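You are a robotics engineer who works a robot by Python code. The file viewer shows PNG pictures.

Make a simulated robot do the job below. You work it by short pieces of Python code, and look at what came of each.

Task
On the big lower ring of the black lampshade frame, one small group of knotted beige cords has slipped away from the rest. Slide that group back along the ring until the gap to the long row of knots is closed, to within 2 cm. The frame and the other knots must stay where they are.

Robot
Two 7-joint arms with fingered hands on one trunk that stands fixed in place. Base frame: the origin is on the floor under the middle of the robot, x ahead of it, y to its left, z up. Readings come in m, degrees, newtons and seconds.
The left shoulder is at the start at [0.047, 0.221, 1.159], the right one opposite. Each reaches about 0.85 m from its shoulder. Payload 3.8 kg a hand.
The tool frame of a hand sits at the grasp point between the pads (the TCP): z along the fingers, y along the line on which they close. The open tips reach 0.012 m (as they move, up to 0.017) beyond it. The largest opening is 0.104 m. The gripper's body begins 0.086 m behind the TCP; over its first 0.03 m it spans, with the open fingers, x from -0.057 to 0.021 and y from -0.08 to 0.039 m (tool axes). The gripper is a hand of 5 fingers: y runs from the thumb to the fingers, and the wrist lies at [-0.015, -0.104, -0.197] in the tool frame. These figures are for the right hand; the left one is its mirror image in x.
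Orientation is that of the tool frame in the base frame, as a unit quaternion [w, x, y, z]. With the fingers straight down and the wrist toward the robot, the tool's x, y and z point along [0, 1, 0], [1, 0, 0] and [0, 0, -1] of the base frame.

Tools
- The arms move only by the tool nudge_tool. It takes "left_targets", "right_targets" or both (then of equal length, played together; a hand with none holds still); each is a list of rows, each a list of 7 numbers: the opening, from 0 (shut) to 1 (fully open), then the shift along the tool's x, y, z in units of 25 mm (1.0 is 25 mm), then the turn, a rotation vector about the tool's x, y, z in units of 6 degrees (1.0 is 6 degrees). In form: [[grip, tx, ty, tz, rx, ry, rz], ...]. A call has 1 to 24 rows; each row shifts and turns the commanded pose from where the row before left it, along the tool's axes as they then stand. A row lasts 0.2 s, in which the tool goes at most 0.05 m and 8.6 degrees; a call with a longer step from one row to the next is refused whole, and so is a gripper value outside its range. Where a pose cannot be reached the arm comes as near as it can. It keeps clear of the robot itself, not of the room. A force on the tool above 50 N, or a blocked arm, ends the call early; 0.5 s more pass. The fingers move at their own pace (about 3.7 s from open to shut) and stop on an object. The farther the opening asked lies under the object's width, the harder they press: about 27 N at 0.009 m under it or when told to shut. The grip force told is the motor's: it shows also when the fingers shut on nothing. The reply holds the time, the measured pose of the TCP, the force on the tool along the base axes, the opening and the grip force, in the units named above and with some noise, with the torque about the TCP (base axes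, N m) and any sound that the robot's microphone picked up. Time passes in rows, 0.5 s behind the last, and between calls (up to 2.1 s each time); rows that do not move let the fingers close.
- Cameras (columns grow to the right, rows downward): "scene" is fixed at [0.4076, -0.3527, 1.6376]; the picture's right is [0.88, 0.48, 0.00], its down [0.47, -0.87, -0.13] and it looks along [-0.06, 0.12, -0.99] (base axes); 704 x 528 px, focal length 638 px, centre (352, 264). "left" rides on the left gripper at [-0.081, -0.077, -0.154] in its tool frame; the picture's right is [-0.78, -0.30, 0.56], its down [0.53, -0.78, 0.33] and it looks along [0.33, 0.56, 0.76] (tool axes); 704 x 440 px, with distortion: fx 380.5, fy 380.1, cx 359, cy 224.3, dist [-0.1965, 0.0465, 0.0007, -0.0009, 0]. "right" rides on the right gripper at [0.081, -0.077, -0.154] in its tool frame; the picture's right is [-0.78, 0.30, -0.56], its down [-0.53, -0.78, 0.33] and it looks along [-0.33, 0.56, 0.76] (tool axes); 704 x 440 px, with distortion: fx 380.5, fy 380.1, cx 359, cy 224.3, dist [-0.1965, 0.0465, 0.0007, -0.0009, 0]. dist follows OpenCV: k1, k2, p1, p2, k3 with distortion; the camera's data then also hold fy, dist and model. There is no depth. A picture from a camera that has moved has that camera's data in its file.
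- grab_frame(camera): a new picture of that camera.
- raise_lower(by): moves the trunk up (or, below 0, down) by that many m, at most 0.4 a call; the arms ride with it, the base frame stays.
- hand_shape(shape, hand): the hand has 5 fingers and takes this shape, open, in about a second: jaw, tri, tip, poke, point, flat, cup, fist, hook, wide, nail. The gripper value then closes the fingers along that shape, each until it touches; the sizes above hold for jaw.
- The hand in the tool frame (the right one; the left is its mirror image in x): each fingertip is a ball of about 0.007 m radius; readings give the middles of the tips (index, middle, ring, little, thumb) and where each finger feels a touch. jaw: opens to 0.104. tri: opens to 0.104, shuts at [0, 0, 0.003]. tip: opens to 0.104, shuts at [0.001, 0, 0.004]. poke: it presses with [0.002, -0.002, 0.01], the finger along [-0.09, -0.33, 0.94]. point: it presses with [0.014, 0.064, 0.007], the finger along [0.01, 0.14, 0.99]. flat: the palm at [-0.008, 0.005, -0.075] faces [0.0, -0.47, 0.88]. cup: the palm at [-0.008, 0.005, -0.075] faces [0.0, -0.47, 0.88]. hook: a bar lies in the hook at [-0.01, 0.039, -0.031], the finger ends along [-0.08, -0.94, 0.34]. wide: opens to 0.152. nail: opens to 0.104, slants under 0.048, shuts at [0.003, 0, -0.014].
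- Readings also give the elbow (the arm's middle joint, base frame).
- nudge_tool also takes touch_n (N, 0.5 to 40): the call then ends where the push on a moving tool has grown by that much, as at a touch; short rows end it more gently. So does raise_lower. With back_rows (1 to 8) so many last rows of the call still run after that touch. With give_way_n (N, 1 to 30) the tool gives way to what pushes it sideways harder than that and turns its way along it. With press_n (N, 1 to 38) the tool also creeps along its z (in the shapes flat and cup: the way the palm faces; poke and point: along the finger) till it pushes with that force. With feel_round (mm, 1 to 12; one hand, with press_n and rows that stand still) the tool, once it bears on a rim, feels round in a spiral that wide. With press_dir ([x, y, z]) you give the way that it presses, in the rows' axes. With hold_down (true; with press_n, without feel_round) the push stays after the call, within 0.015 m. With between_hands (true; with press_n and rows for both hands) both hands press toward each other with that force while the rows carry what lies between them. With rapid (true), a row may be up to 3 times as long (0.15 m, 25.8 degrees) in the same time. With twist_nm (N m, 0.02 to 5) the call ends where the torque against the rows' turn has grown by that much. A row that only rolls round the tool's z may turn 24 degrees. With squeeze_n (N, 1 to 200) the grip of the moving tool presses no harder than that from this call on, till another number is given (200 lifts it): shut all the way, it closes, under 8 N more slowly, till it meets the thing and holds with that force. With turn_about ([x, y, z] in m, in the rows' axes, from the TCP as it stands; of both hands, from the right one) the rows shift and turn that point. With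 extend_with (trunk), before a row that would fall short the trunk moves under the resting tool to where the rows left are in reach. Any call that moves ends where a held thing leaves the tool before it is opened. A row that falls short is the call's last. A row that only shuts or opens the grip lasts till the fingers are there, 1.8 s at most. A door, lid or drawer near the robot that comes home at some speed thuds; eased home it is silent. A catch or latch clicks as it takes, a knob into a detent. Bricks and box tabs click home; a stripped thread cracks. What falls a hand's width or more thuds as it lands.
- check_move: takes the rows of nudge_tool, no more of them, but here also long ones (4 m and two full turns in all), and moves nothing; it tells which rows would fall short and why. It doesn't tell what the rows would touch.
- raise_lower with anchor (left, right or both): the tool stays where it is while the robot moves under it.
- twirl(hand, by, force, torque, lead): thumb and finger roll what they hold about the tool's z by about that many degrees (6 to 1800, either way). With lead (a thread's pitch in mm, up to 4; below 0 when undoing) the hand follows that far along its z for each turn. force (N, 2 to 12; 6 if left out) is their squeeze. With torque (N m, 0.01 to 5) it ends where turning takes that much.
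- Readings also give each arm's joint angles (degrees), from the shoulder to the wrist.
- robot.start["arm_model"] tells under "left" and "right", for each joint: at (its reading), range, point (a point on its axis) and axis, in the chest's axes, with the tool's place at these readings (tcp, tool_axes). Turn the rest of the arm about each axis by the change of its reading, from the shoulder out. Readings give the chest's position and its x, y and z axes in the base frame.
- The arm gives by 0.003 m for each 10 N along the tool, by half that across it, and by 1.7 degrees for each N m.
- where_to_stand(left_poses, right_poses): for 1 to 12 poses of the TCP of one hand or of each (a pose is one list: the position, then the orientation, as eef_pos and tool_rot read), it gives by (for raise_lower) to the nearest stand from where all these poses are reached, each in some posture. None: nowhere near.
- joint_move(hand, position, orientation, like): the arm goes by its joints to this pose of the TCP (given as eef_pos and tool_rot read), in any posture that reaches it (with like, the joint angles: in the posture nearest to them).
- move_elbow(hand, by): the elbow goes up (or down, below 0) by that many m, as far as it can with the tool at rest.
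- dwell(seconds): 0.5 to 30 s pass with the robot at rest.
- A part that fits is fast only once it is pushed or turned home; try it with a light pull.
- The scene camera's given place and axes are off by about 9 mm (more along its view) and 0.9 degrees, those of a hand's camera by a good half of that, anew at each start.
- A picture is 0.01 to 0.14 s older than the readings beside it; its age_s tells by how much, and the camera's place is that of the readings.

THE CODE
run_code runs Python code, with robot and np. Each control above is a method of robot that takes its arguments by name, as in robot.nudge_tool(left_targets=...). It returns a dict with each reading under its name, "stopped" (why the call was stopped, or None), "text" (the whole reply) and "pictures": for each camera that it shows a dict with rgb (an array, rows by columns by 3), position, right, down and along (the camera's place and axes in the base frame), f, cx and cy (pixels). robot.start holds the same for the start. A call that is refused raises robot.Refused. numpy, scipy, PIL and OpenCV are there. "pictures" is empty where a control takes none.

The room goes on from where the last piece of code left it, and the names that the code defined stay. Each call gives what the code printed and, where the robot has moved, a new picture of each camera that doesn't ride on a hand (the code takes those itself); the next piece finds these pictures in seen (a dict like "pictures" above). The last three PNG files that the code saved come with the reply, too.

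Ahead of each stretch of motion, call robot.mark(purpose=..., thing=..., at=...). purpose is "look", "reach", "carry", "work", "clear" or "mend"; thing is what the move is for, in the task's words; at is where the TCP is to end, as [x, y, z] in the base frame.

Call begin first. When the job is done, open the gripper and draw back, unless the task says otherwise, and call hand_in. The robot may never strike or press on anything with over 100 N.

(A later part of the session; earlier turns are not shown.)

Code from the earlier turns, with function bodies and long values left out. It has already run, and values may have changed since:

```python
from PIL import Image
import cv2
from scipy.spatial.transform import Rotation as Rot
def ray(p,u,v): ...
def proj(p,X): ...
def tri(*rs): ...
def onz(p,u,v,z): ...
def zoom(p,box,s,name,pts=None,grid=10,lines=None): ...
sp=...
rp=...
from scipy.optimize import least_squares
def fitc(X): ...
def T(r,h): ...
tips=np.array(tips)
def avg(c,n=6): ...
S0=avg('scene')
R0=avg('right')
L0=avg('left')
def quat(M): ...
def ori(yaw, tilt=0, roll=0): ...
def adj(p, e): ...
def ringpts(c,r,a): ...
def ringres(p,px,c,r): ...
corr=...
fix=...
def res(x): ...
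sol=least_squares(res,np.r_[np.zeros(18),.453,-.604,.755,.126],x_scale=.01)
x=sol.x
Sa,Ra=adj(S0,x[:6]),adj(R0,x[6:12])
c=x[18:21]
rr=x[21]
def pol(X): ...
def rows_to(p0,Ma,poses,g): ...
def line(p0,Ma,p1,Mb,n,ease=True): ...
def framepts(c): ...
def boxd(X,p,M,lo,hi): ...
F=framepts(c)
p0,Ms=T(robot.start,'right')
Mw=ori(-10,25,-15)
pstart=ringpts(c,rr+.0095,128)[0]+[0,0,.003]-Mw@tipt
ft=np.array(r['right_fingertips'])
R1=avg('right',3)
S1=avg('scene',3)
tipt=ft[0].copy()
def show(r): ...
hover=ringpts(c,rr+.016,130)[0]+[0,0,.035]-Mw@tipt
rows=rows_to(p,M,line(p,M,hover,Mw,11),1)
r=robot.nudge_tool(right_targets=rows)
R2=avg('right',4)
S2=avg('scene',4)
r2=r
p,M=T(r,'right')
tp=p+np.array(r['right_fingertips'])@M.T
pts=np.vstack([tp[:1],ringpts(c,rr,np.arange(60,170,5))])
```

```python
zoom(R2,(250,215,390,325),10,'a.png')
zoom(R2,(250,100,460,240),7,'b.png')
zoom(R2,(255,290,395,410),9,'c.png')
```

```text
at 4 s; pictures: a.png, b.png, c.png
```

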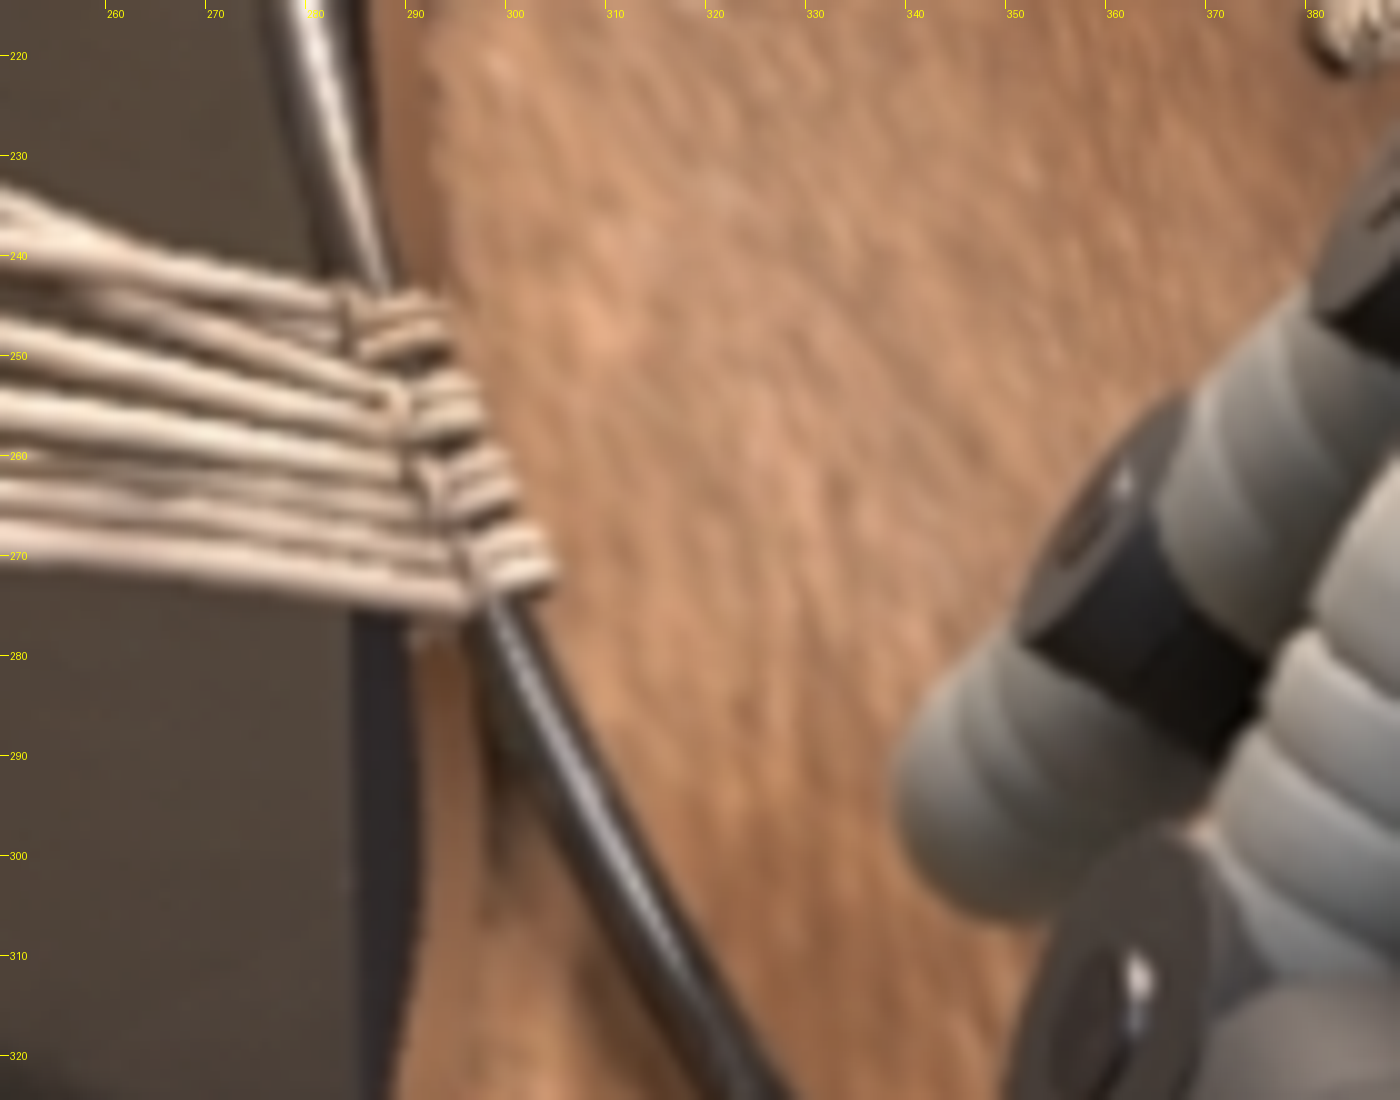

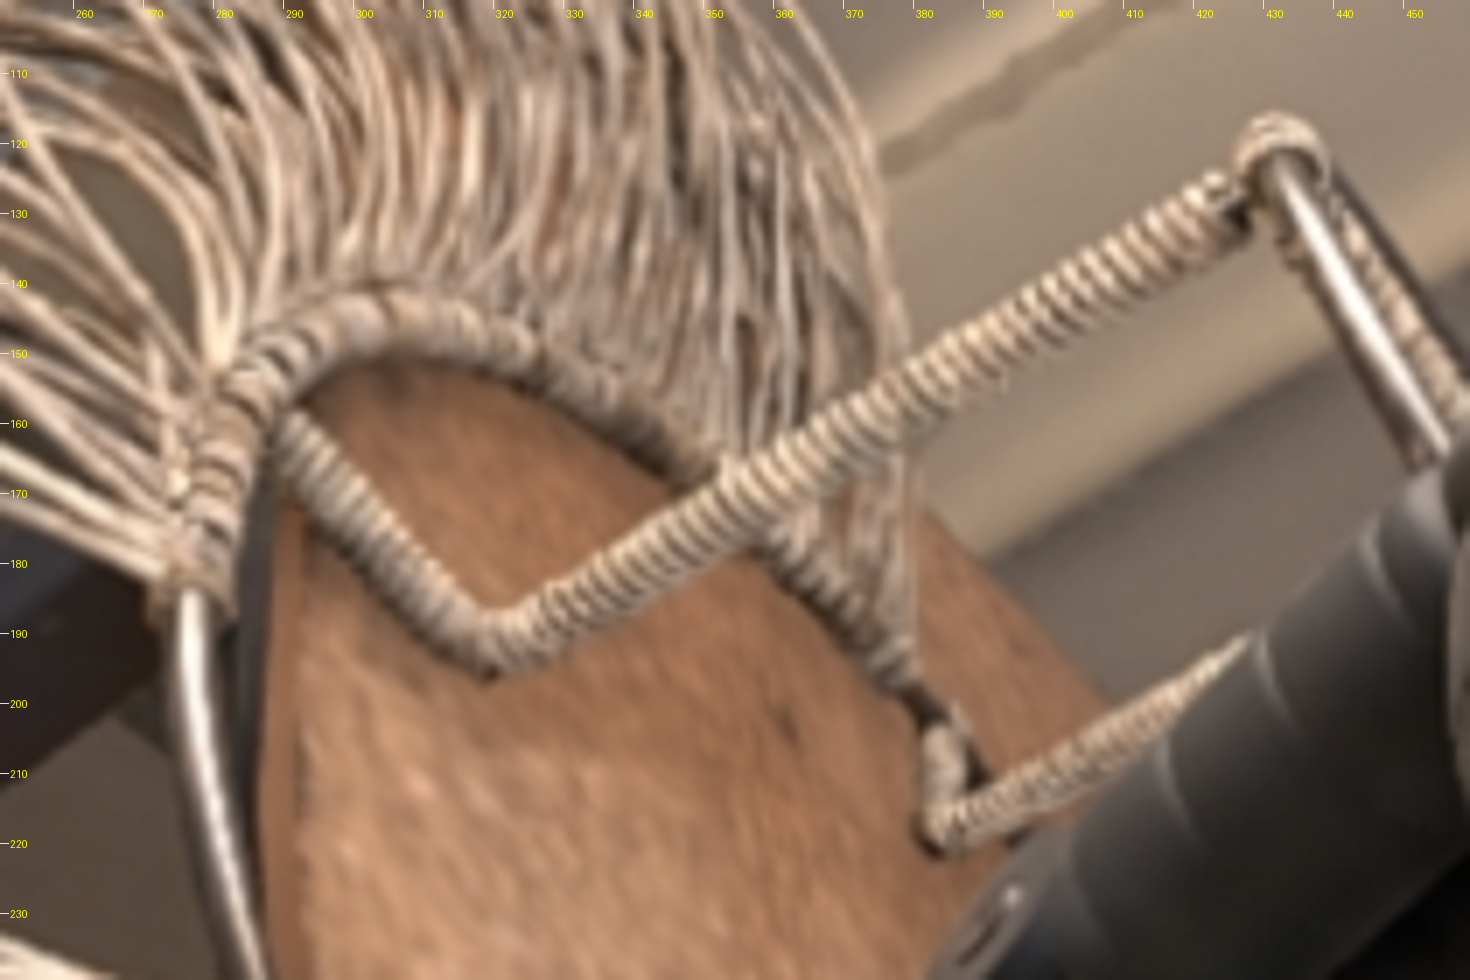

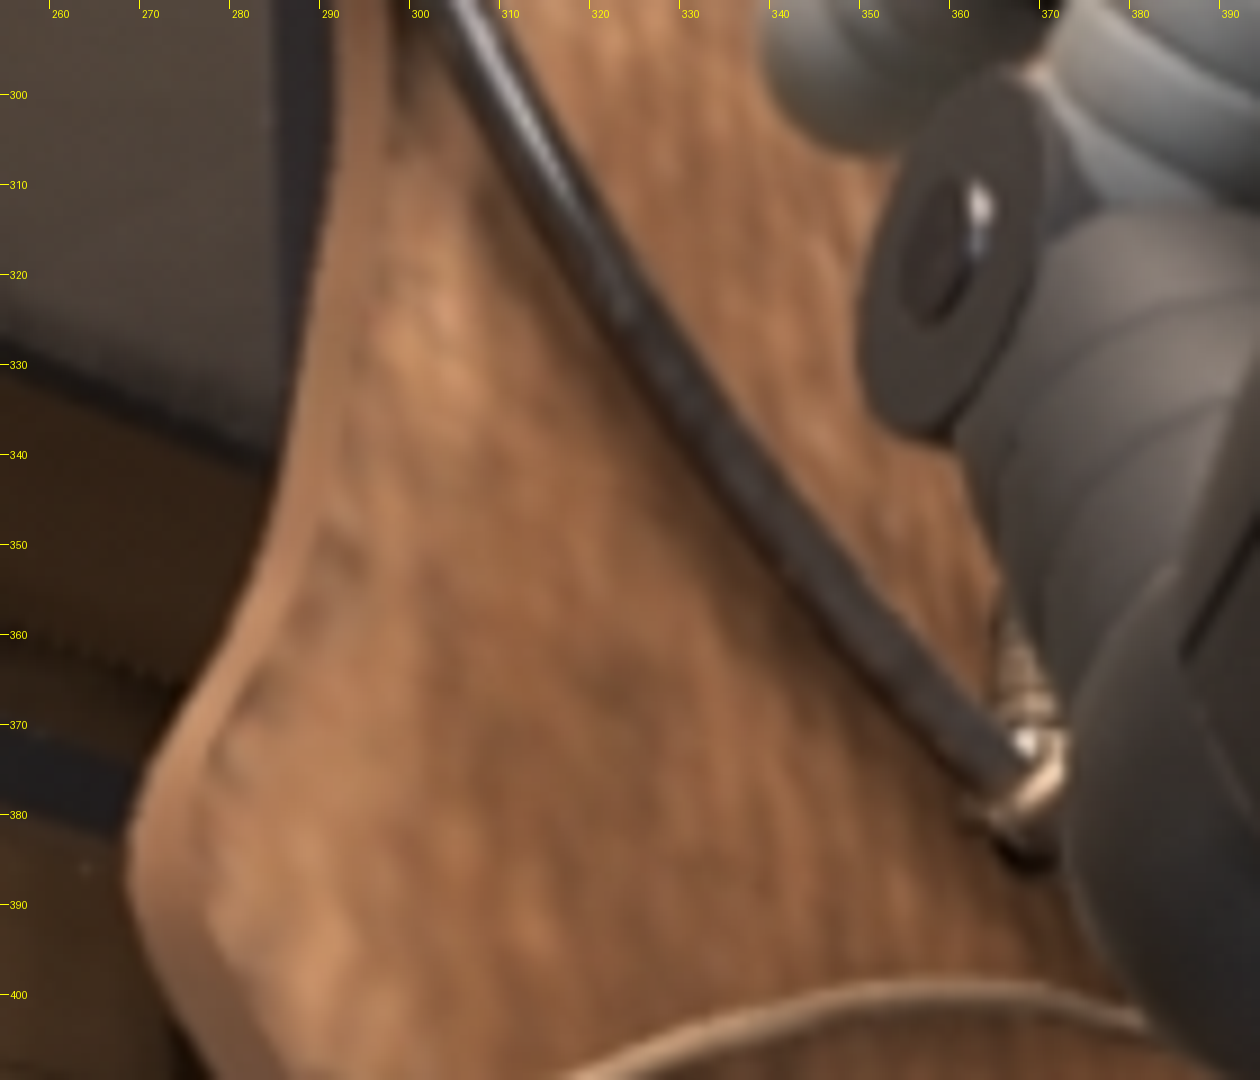

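```python
def ringres(p,px,c,r):
    Q=proj(p,ringpts(c,r,np.arange(0,360.1,1)));out=[]
    for q in px:
        i=min(np.argmin(np.linalg.norm(Q-q,axis=1)),359);t=Q[i+1]-Q[i];t/=np.linalg.norm(t)
        d=q-Q[i];out.append(t[0]*d[1]-t[1]*d[0])
    return np.array(out)
r2p=np.array([(277,195),(278.3,210),(280.3,220),(283,230),(286,240),(302,280),(306.3,290),(311.3,300),(317,310),(322.5,320),(329,330),(336,340),(344,350),(352.5,360),(361.5,370),(305,146.5),(320,150),(340,161),(370,188),(381,202)])
for i,q in enumerate([(299.3,274),(287.7,244.5),(276.7,186.5),None,(432,123)]):
    if q:corr[i]['Q']=q
corr.append({'S':(230,463),'R':(359,399.5),'Q':(368,377)})
corr.append({'R':(374,273),'Q':(319.5,192)})
tip2=T(r2,'right')[0]+T(r2,'right')[1]@np.array(r2['right_fingertips'][0])
tipt=np.array(r2['right_fingertips'][0])
rs=[robot.grab_frame(camera='right') for i in range(4)]
tip2=np.mean([T(q,'right')[0]+T(q,'right')[1]@np.array(q['right_fingertips'][0]) for q in rs],0);print(tip2,[q['right_fingertips'][0] for q in rs],[q['right_eef_pos'] for q in rs],R2['position'],rs[-1]['pictures']['right']['position'])
def res(x):
    C={'S':adj(S0,x[0:6]),'R':adj(R0,x[6:12]),'Q':adj(R2,x[6:12]),'L':adj(L0,x[12:18])};c=x[18:21];r=x[21]
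    o=[x[0:3]/np.array([.006,.006,.01]),x[3:6]/.010,x[6:9]/.0035,x[9:12]/.006,x[12:15]/.0035,x[15:18]/.006]
    for k in corr:
        cs=[n for n in k if n!='z'];X,_=tri(*[ray(C[n],*k[n]) for n in cs])
        if 'z' in k:o.append([(X[2]-k['z'])/.008])
        for n in cs:o.append((proj(C[n],X)[0]-k[n])/.8)
    for n in fix:
        for i,q,s in fix[n]:o.append((proj(C[n],tips[i])[0]-q)/s)
    o.append((proj(C['Q'],tip2)[0]-(351.5,293.5))/1.)
    o.append(ringres(C['S'],sp,c,r));o.append(ringres(C['R'],rp,c,r));o.append(ringres(C['Q'],r2p,c,r))
    return np.concatenate(o)
sol=least_squares(res,x,x_scale=.01)
x=sol.x;print(x.round(4),sol.cost);print(np.sqrt(np.diag(np.linalg.inv(sol.jac.T@sol.jac)))[18:]);print(sol.fun[-52:].round(1))
Sa,Ra,Qa=adj(S0,x[:6]),adj(R0,x[6:12]),adj(R2,x[6:12]);c=x[18:21];rr=x[21]
C={'S':Sa,'R':Ra,'Q':Qa}
for k in corr:
    X,e=tri(*[ray(C[n],*k[n]) for n in k if n in C]);print(X.round(4),np.round(e,4),pol(X))
for q in [(273,436),(290,447),(320,463),(355,483)]:print('edge',onz(Sa,*q,c[2]-.004).round(4))
for q in [(277,380),(290,350),(297,310),(297,285),(295,240)]:print('edgeQ',onz(Qa,*q,c[2]-.004).round(4))
print('rear cord',[ (lambda X:(X[0].round(4),X[1],pol(X[0])))(tri(ray(Qa,*a),ray(Ra,*b))) for a,b in [((250,268.5),(311,330)),((250,268.5),(306,328.5)),((250,268.5),(301,327))]])
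```

```text
Traceback (most recent call last):
  File "code10", line 16, in <module>
    tip2=np.mean([T(q,'right')[0]+T(q,'right')[1]@np.array(q['right_fingertips'][0]) for q in rs],0);print(tip2,[q['right_fingertips'][0] for q in rs],[q['right_eef_pos'] for q in rs],R2['position'],rs[-1]['pictures']['right']['position'])
                  ~^^^^^^^^^^^
  File "code3", line 14, in T
    q=r[h+'_tool_rot'];return np.array(r[h+'_eef_pos']),Rot.from_quat([q[1],q[2],q[3],q[0]]).as_matrix()
      ~^^^^^^^^^^^^^^^
KeyError: 'right_tool_rot'
at 4 s; pictures: none, as the robot has not moved
```

```python
print(rs[0].keys(),R2['position'],rs[-1]['pictures']['right']['position'],T(r2,'right')[0]+T(r2,'right')[1]@[.081,-.077,-.154],tip2)
def res(x):
    C={'S':adj(S0,x[0:6]),'R':adj(R0,x[6:12]),'Q':adj(R2,x[6:12]),'L':adj(L0,x[12:18])};c=x[18:21];r=x[21]
    o=[x[0:3]/np.array([.006,.006,.01]),x[3:6]/.010,x[6:9]/.0035,x[9:12]/.006,x[12:15]/.0035,x[15:18]/.006]
    for k in corr:
        cs=[n for n in k if n!='z'];X,_=tri(*[ray(C[n],*k[n]) for n in cs])
        if 'z' in k:o.append([(X[2]-k['z'])/.008])
        for n in cs:o.append((proj(C[n],X)[0]-k[n])/.8)
    for n in fix:
        for i,q,s in fix[n]:o.append((proj(C[n],tips[i])[0]-q)/s)
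    o.append((proj(C['Q'],tip2)[0]-(351.5,293.5))/1.)
    o.append(ringres(C['S'],sp,c,r));o.append(ringres(C['R'],rp,c,r));o.append(ringres(C['Q'],r2p,c,r))
    return np.concatenate(o)
sol=least_squares(res,x,x_scale=.01)
x=sol.x;print(x.round(4),sol.cost);print(np.sqrt(np.diag(np.linalg.inv(sol.jac.T@sol.jac)))[18:]);print(sol.fun[-52:].round(1))
Sa,Ra,Qa=adj(S0,x[:6]),adj(R0,x[6:12]),adj(R2,x[6:12]);c=x[18:21];rr=x[21]
C={'S':Sa,'R':Ra,'Q':Qa}
for k in corr:
    X,e=tri(*[ray(C[n],*k[n]) for n in k if n in C]);print(X.round(4),np.round(e,4),pol(X))
for q in [(273,436),(290,447),(320,463),(355,483)]:print('edge',onz(Sa,*q,c[2]-.004).round(4))
for q in [(277,380),(290,350),(297,310),(297,285),(295,240)]:print('edgeQ',onz(Qa,*q,c[2]-.004).round(4))
for a,b in [((250,268.5),(311,330)),((250,268.5),(306,328.5)),((250,268.5),(301,327))]:
    X,e=tri(ray(Qa,*a),ray(Ra,*b));print('rear cord',X.round(4),e,pol(X))
```

```text
dict_keys(['stopped', 'text', 'taken', 'pictures']) [ 0.2509 -0.3485  0.8838] [ 0.2509 -0.3485  0.8838] [ 0.24946652 -0.34760725  0.88366867] [ 0.35266266 -0.48361235  0.79742356]
[ 5.800e-03 -5.900e-03 -1.700e-03  2.700e-03  5.200e-03  9.600e-03
 -1.000e-04  2.800e-03  8.000e-04  9.800e-03 -1.900e-03  3.100e-03
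 -1.200e-03  2.200e-03  2.400e-03 -6.000e-04 -5.700e-03  2.500e-03
  4.541e-01 -5.972e-01  7.591e-01  1.266e-01] 20.87407573089222
[0.00122301 0.00131895 0.000736   0.00062556]
[-1.3 -0.2 -0.6  0.   0.4  0.5  0.3 -0.2 -0.5  0.   0.5  0.6 -0.9 -0.4
 -0.6  0.1  0.1  0.  -0.4  0.2  0.  -0.2 -0.2 -0.5 -0.2  0.7  1.2  0.2
  0.1  0.4  0.1  0.   0.1  0.5  0.3  0.  -0.1 -0.7 -0.2 -0.  -0.1  0.4
  0.3  0.3 -0.  -0.2 -0.1  0.1 -0.1  0.1  0.3 -0.4]
[ 0.3891 -0.4892  0.7589] [0.0003 0.0005 0.0003] (121.0, 0.126)
[ 0.4071 -0.4799  0.7592] [0.     0.0001 0.    ] (111.8, 0.1263)
[ 0.4558 -0.4706  0.7584] [0.0003 0.0002 0.0003] (89.2, 0.1265)
[ 0.498  -0.478   0.7624] [0.0002 0.0002] (69.7, 0.127)
[ 0.4804 -0.5185  0.8667] [0.0003 0.0006 0.0006] (71.5, 0.0829)
[ 0.402  -0.2812  0.666 ] [0.0001 0.0001] (99.4, 0.3202)
[ 6.294e-01 -6.840e-02  5.000e-04] [0.0009 0.0009] (71.7, 0.5571)
[ 0.6297 -0.2077 -0.0084] [0.0013 0.0013] (65.7, 0.4272)
[0.6817 0.0376 0.0046] [0.0001 0.0001] (70.3, 0.6743)
[ 0.3377 -0.5494  0.7581] [0.0003 0.0008 0.001 ] (157.7, 0.1258)
[ 0.4849 -0.5158  0.7616] [0.0004 0.0004] (69.2, 0.087)
edge [ 0.3712 -0.4922  0.7551]
edge [ 0.3984 -0.4941  0.7551]
edge [ 0.444  -0.4936  0.7551]
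edge [ 0.4976 -0.4945  0.7551]
edgeQ [ 0.3202 -0.4731  0.7551]
edgeQ [ 0.3389 -0.4829  0.7551]
edgeQ [ 0.366  -0.49    0.7551]
edgeQ [ 0.384  -0.4912  0.7551]
edgeQ [ 0.4207 -0.4914  0.7551]
rear cord [ 0.3907 -0.47    0.7404] [0.00345910192073745, 0.003459101920737293] (116.5, 0.142)
rear cord [ 0.387  -0.4641  0.7448] [0.0011445847259842128, 0.001144584725984243] (116.7, 0.149)
rear cord [ 0.3833 -0.4582  0.7494] [0.0010900777888024269, 0.0010900777888025143] (117.0, 0.1559)
at 4 s; pictures: none, as the robot has not moved
```

```python
def tcp_at(a,dr,dz,cc=None):
    cc=c if cc is None else cc
    return ringpts(cc,rr+dr,a)[0]+[0,0,dz]-Mw@tipt
p,M=T(r2,'right')
tgt=tcp_at(125.5,.0098,.004)
robot.mark(purpose='reach',thing='small group of knotted beige cords',at=[float(v) for v in tgt])
r=robot.nudge_tool(right_targets=rows_to(p,M,line(p,M,tgt,Mw,9),1),touch_n=3);show(r);print(tgt)
def look(r,n=4):
    Rn=avg('right',n);Sn=avg('scene',n)
    p,M=T(r,'right');tp=p+np.array(r['right_fingertips'])@M.T
    pts=np.vstack([tp[:1],ringpts(c,rr,np.arange(60,170,5)),[[0.4804,-0.5185,0.8667],[0.4849,-0.5158,0.7616]]])
    zoom(Rn,(250,130,490,350),5,'a.png',pts=proj(adj(Rn,x[6:12]),pts))
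    zoom(Sn,(190,380,400,528),7,'b.png',pts=proj(Sa,pts))
    return Rn,Sn
R3,S3=look(r);r3=r
```

```text
stopped None tip [ 0.3743 -0.487   0.7644] (125.9, 0.136)
time_s: 6.7
right_eef_pos: [0.373, -0.4886, 0.7677]
right_tool_rot: [0.246, 0.761, 0.599, 0.04]
right_contact_force: [-0.5, -0.1, 1.7]
right_ft_torque: [-0.01, -0.01, -0.01]
right_grip_width: 0.0
right_grip_force: 0.0
right_shape: poke
right_fingertips: [[0.0026, -0.0005, 0.0028], [-0.0089, -0.0042, -0.0471], [-0.0245, -0.0066, -0.0552], [-0.0371, -0.0075, -0.0618], [0.0058, -0.0022, -0.0407]]
right_touch: [[-0.0026, 0.0023, 0.0102], -, -, -, -]
right_joint angles: [-28.8, 12.6, 31.0, 119.5, 18.7, -28.3, -6.0]
right_elbow: [-0.0999, -0.2971, 0.9169]
right joints allow a turn about the tool's z of: [10.0, -40.0]
trunk travel left (down, up): [-0.236, 0.22]
chest position: [0.0064, 0.0008, 1.1642]
chest axes: [[0.9919, 0.0, -0.1272], [0.0, 1.0, -0.0002], [0.1272, 0.0002, 0.9919]]
[ 0.37356914 -0.48768512  0.76638462]
at 7 s; pictures: scene, a.png, b.png
```

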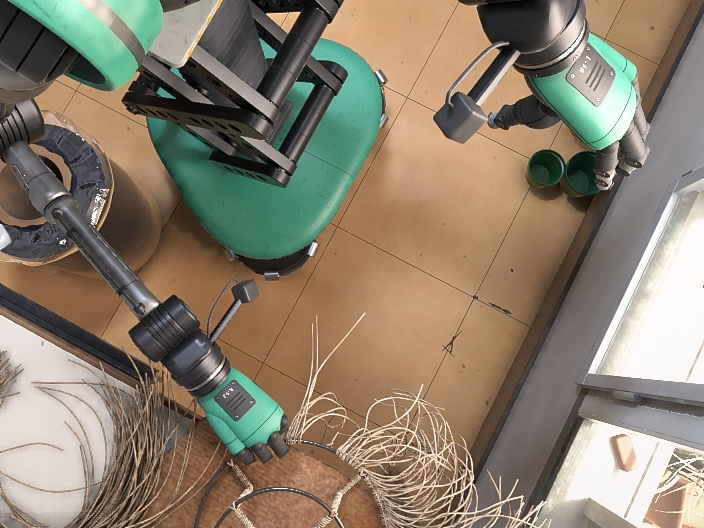

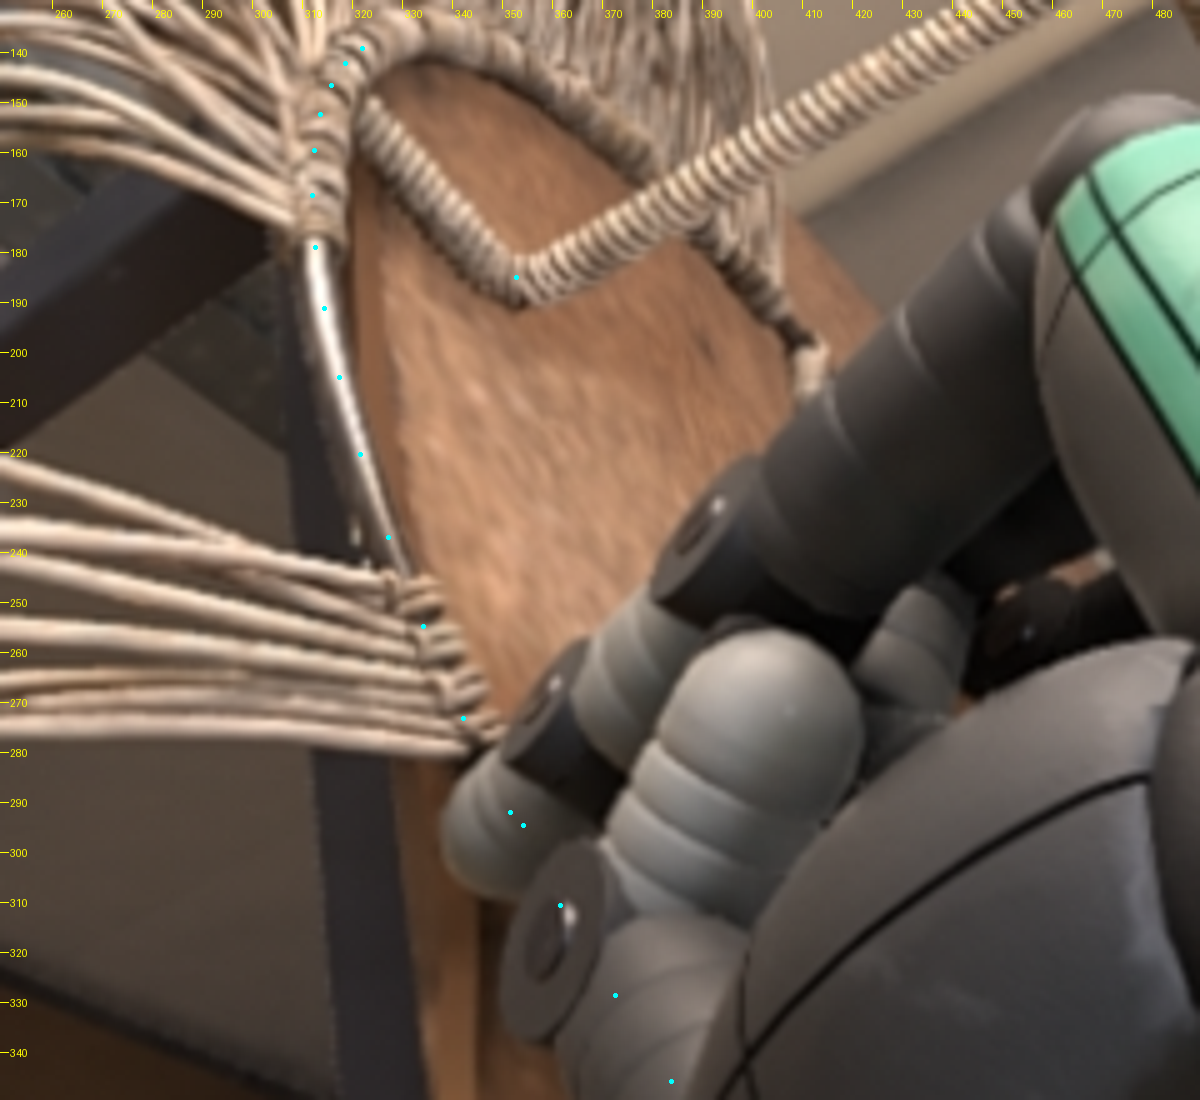

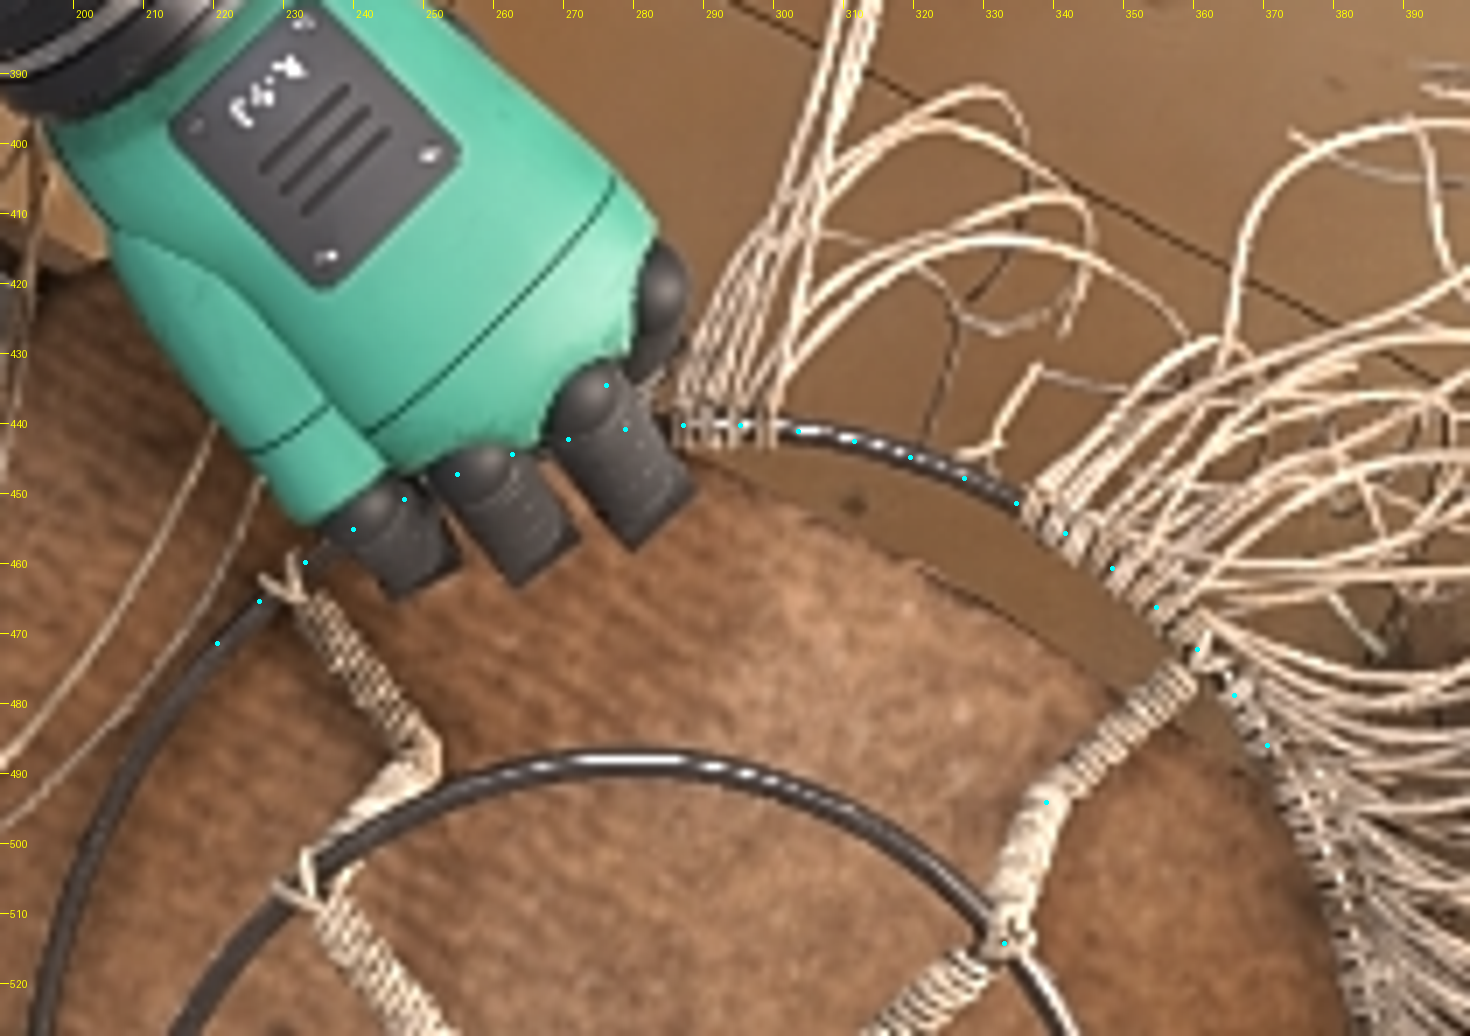

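```python
p,M=T(r3,'right');X=p+M@np.array([-0.0026,0.0023,0.0102]);print(X,pol(X),X[2]-c[2])
def shift(A,B,u,v,h=9):
    a=cv2.cvtColor(A['rgb'],cv2.COLOR_RGB2GRAY);b=cv2.cvtColor(B['rgb'],cv2.COLOR_RGB2GRAY)
    q,st,er=cv2.calcOpticalFlowPyrLK(a,b,np.array([[[u,v]]],np.float32),None,winSize=(2*h+1,2*h+1),maxLevel=1)
    return (q[0,0]-[u,v]).round(2)
marks={'top70':(333,514),'base70':(360,474),'top158':(233,507),'bend158':(249,488),'base158':(230,464),'rowend':(339,453),'grp':(295,440),'cordtip':(364,313),'rowcord':(422,386),'far':(490,472),'edge':(325,466)}
for n,q in marks.items():print(n,shift(S2,S3,*q))
im=np.hstack([S2['rgb'][300:528,270:560],S3['rgb'][300:528,270:560]]);Image.fromarray(im).resize((1740,684),Image.BICUBIC).save('a.png')
zoom(R3,(0,0,704,440),2,'b.png',grid=50)
```

```text
[ 0.37795239 -0.49472275  0.76034637] (126.6, 0.1276) 0.0012341409553836558
top70 [ 0.29 -0.22]
base70 [ 0.07 -0.08]
top158 [ 0.26 -0.31]
bend158 [ 0.03 -0.15]
base158 [0.02 0.21]
rowend [ 0.02 -0.02]
grp [ 0.2  -0.12]
cordtip [0.12 0.05]
rowcord [-0.15 -0.04]
far [0.02 0.46]
edge [0.04 0.04]
at 7 s; pictures: a.png, b.png
```

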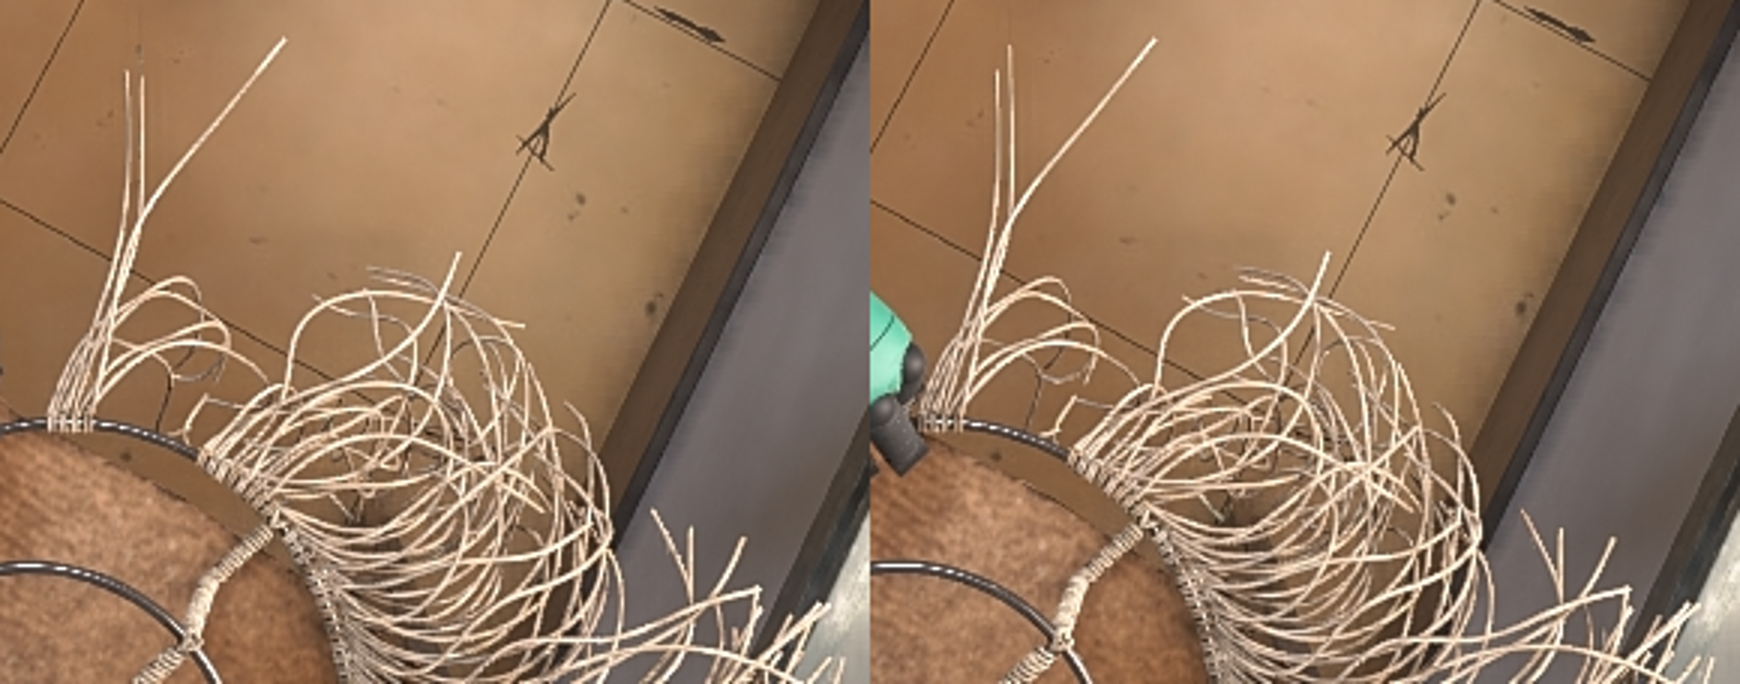

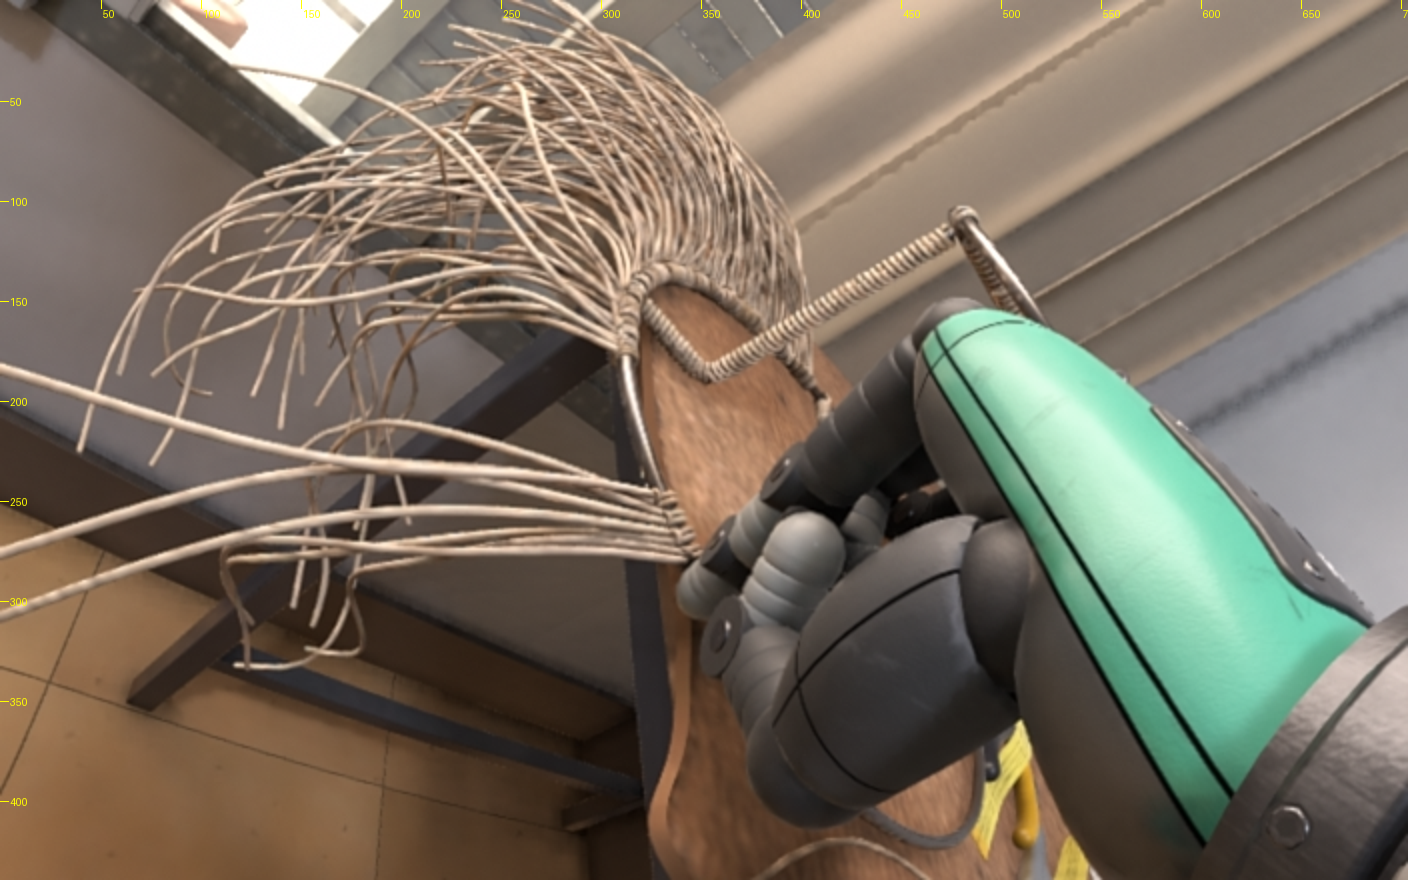

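```python
robot.mark(purpose='work',thing='small group of knotted beige cords',at=[float(v) for v in tcp_at(102.5,.011,.002)])
p,M=T(r3,'right')
poses=[(tcp_at(*q),Mw) for q in [(124.3,.0108,.0045),(122.4,.011,.0033),(120.4,.011,.0023),(118.4,.011,.002),(116.5,.011,.002)]]
r=robot.nudge_tool(right_targets=rows_to(p,M,poses,1),touch_n=5);show(r);print(poses[-1][0])
R4,S4=look(r);r4=r
for n,q in marks.items():print(n,shift(S2,S4,*q))
```

```text
stopped None tip [ 0.3927 -0.4726  0.7606] (116.2, 0.1389)
time_s: 8.3
right_eef_pos: [0.3914, -0.4742, 0.7639]
right_tool_rot: [0.247, 0.761, 0.598, 0.039]
right_contact_force: [-1.3, 1.0, 1.8]
right_ft_torque: [0.0, 0.03, -0.02]
right_grip_width: 0.0
right_grip_force: 0.2
right_shape: poke
right_fingertips: [[0.0026, -0.0005, 0.0028], [-0.0089, -0.0042, -0.0471], [-0.0245, -0.0066, -0.0552], [-0.0371, -0.0075, -0.0618], [0.0058, -0.0022, -0.0407]]
right_touch: [[-0.0032, 0.002, 0.009], -, -, -, -]
right_joint angles: [-25.9, 12.7, 27.9, 118.7, 13.0, -29.5, -2.1]
right_elbow: [-0.0856, -0.2993, 0.9071]
right joints allow a turn about the tool's z of: [10.0, -50.0]
trunk travel left (down, up): [-0.236, 0.22]
chest position: [0.0063, 0.0008, 1.1644]
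chest axes: [[0.9919, 0.0, -0.1271], [0.0, 1.0, -0.0002], [0.1271, 0.0002, 0.9919]]
[ 0.39138462 -0.47558486  0.76438462]
top70 [-8.56 -6.92]
base70 [ 5.26 -1.86]
top158 [11.72 -4.62]
bend158 [-11.14  10.47]
base158 [-1.65 13.81]
rowend [11.91  3.31]
grp [-14.71  -3.17]
cordtip [-17.55  29.79]
rowcord [-8.85 17.53]
far [7.39 0.72]
edge [12.03  6.47]
at 8 s; pictures: scene, a.png, b.png
```

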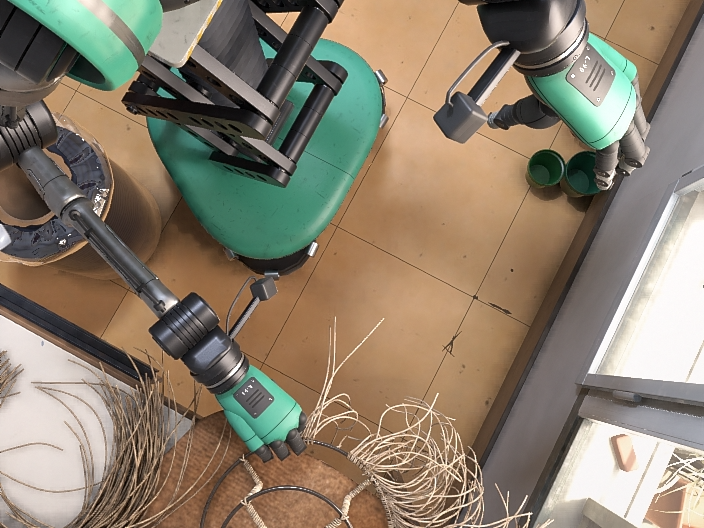

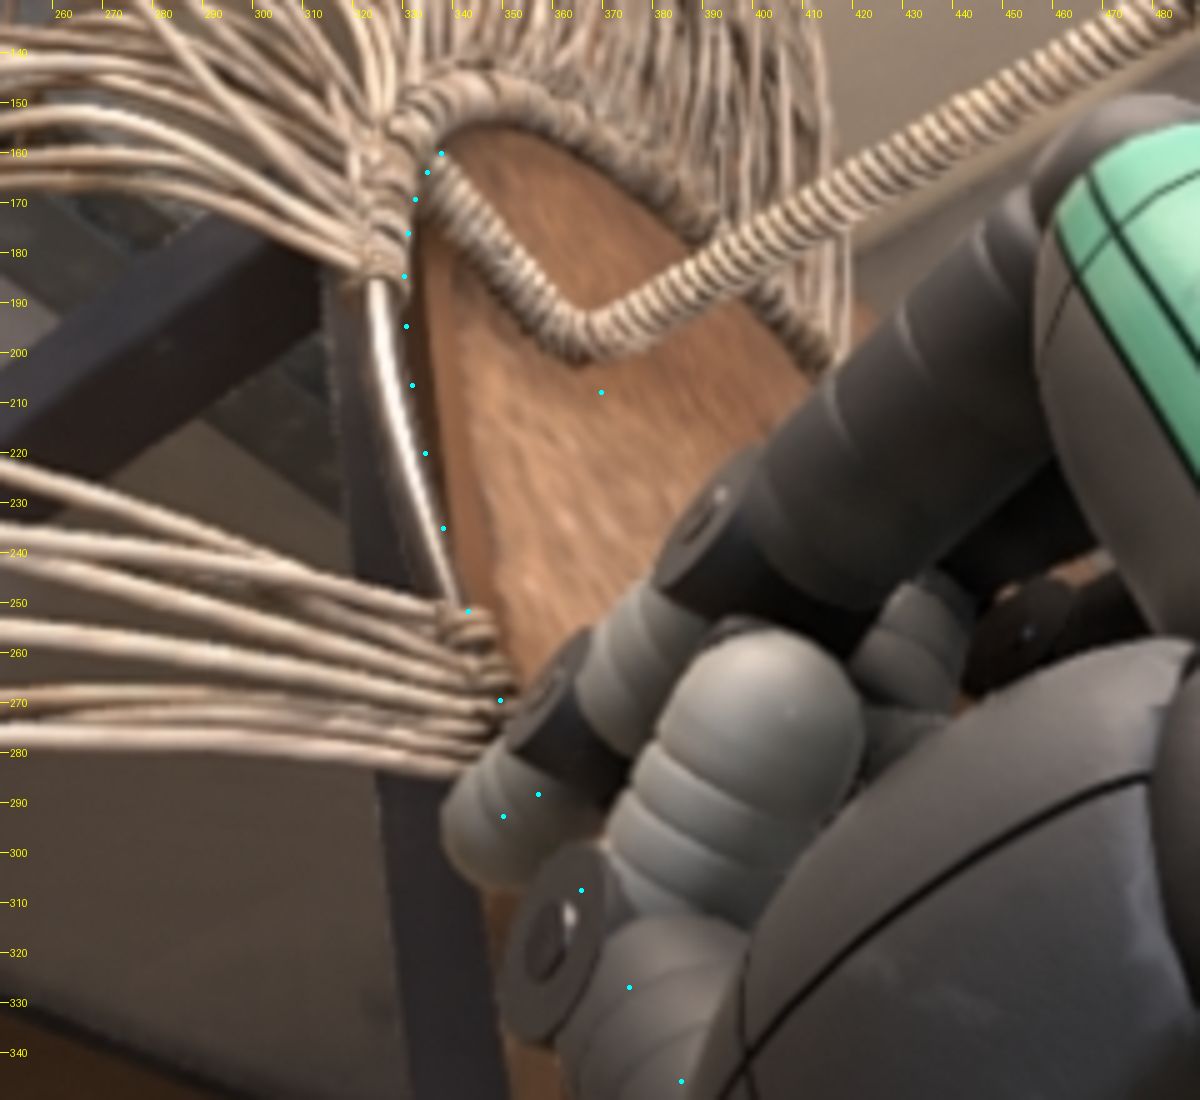

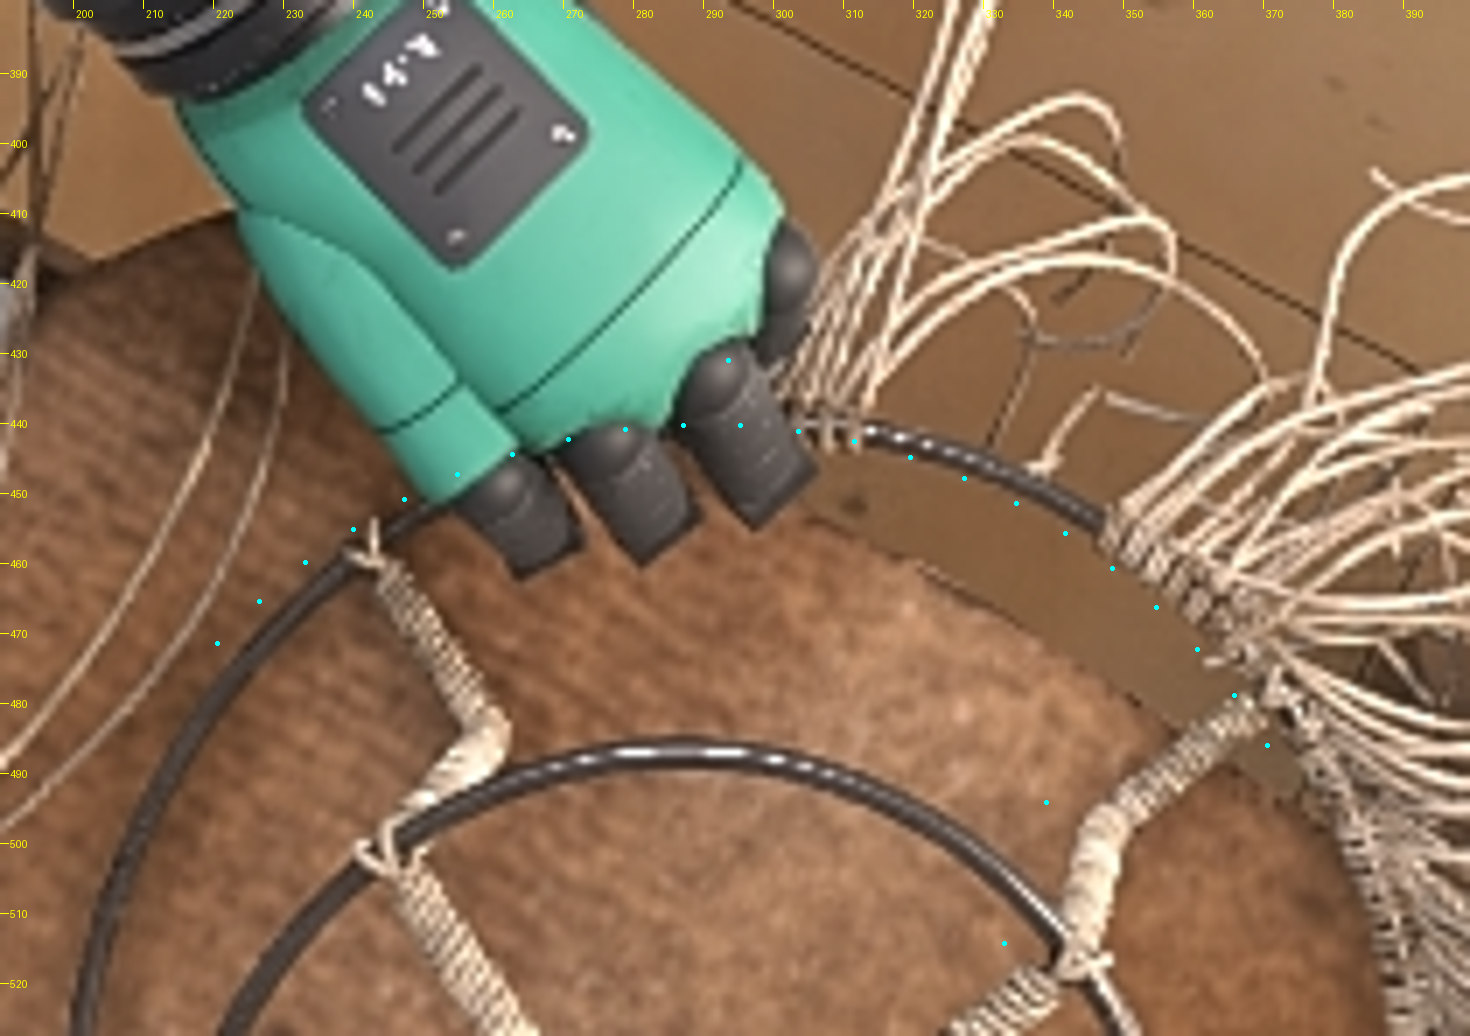

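```python
c0=c.copy()
# reference points of the frame in the first scene picture, with heights
ref={'top70':((333,514),.8667),'base70':((361,473.5),.761),'top158':((233.5,507),.8667),'bend158':((249,488),.761),'base158':((230,463),.759),'rowend':((336,452),.759)}
def fitframe(Sn,guess):
    A=[];B=[]
    a=cv2.cvtColor(S2['rgb'],cv2.COLOR_RGB2GRAY);a=cv2.cvtColor(S1['rgb'],cv2.COLOR_RGB2GRAY);b=cv2.cvtColor(Sn['rgb'],cv2.COLOR_RGB2GRAY)
    for n,g in guess.items():
        q0,z=ref[n]
        q,st,er=cv2.calcOpticalFlowPyrLK(a,b,np.array([[q0]],np.float32),np.array([[g]],np.float32),winSize=(13,13),maxLevel=0,flags=cv2.OPTFLOW_USE_INITIAL_FLOW)
        q=q[0,0]
        if np.linalg.norm(q-g)>2.5:q=np.array(g)
        A.append(onz(Sa,*q0,z)[:2]);B.append(onz(Sa,*q,z)[:2])
    A=np.array(A)-c0[:2];B=np.array(B)-c0[:2]
    f=lambda t:((A@np.array([[np.cos(t[2]),np.sin(t[2])],[-np.sin(t[2]),np.cos(t[2])]])+t[:2])-B).ravel()
    s=least_squares(f,[0,0,0]);print('frame shift mm',(s.x[:2]*1000).round(1),'turn',np.degrees(s.x[2]).round(2),'res',(s.fun*1000).round(1))
    return c0+[s.x[0],s.x[1],0],np.degrees(s.x[2])
c,th=fitframe(S4,{'top70':(344,516.5),'base70':(371,479),'top158':(245,501),'bend158':(259,484),'base158':(242,458),'rowend':(347.5,455)})
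p,M=T(r4,'right');X=p+M@np.array([-0.0032, 0.002, 0.009]);print('touch',X,pol(X),X[2]-c[2],'tip',pol(p+M@tipt),'group rear',121+th,'rowend',89.2+th)
pts=np.vstack([[p+M@tipt],[X],ringpts(c,rr,np.r_[np.arange(-20,111,10),111.8,121,89.2]+th)])
zoom(R4,(280,130,440,330),6,'a.png',pts=proj(adj(R4,x[6:12]),pts))
zoom(R4,(0,0,704,440),2,'b.png',grid=50)
r=robot.dwell(seconds=1);show(r)
```

```text
frame shift mm [7.2 4.6] turn -3.86 res [ 0.3 -0.7  0.1  0.5  0.1 -0.9  0.1  0.9 -0.4  0.1 -0.2  0. ]
touch [ 0.39547853 -0.48046649  0.7576281 ] (120.4, 0.13) -0.0014841324469596628 tip (119.8, 0.1381) group rear 117.1390160424032 rowend 85.3390160424032
stopped None tip [ 0.3926 -0.4726  0.7605] (119.8, 0.1382)
time_s: 9.4
right_eef_pos: [0.3913, -0.4742, 0.7638]
right_tool_rot: [0.247, 0.761, 0.599, 0.04]
right_contact_force: [-2.1, 0.6, 2.0]
right_mean force: [-2.07, 0.59, 1.63]
right_ft_torque: [-0.01, 0.01, -0.01]
right_grip_width: 0.0
right_grip_force: 0.0
right_shape: poke
right_fingertips: [[0.0026, -0.0005, 0.0028], [-0.0089, -0.0042, -0.0471], [-0.0245, -0.0066, -0.0552], [-0.0371, -0.0075, -0.0618], [0.0058, -0.0022, -0.0407]]
right_touch: [[-0.0035, 0.004, 0.0101], -, -, -, -]
right_joint angles: [-25.9, 12.6, 27.9, 118.7, 13.0, -29.5, -2.1]
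right_elbow: [-0.0866, -0.2959, 0.9086]
trunk travel left (down, up): [-0.236, 0.22]
chest position: [0.0063, 0.0007, 1.1643]
chest axes: [[0.9919, 0.0, -0.1271], [0.0, 1.0, -0.0001], [0.1271, 0.0001, 0.9919]]
at 9 s; pictures: scene, a.png, b.png
```

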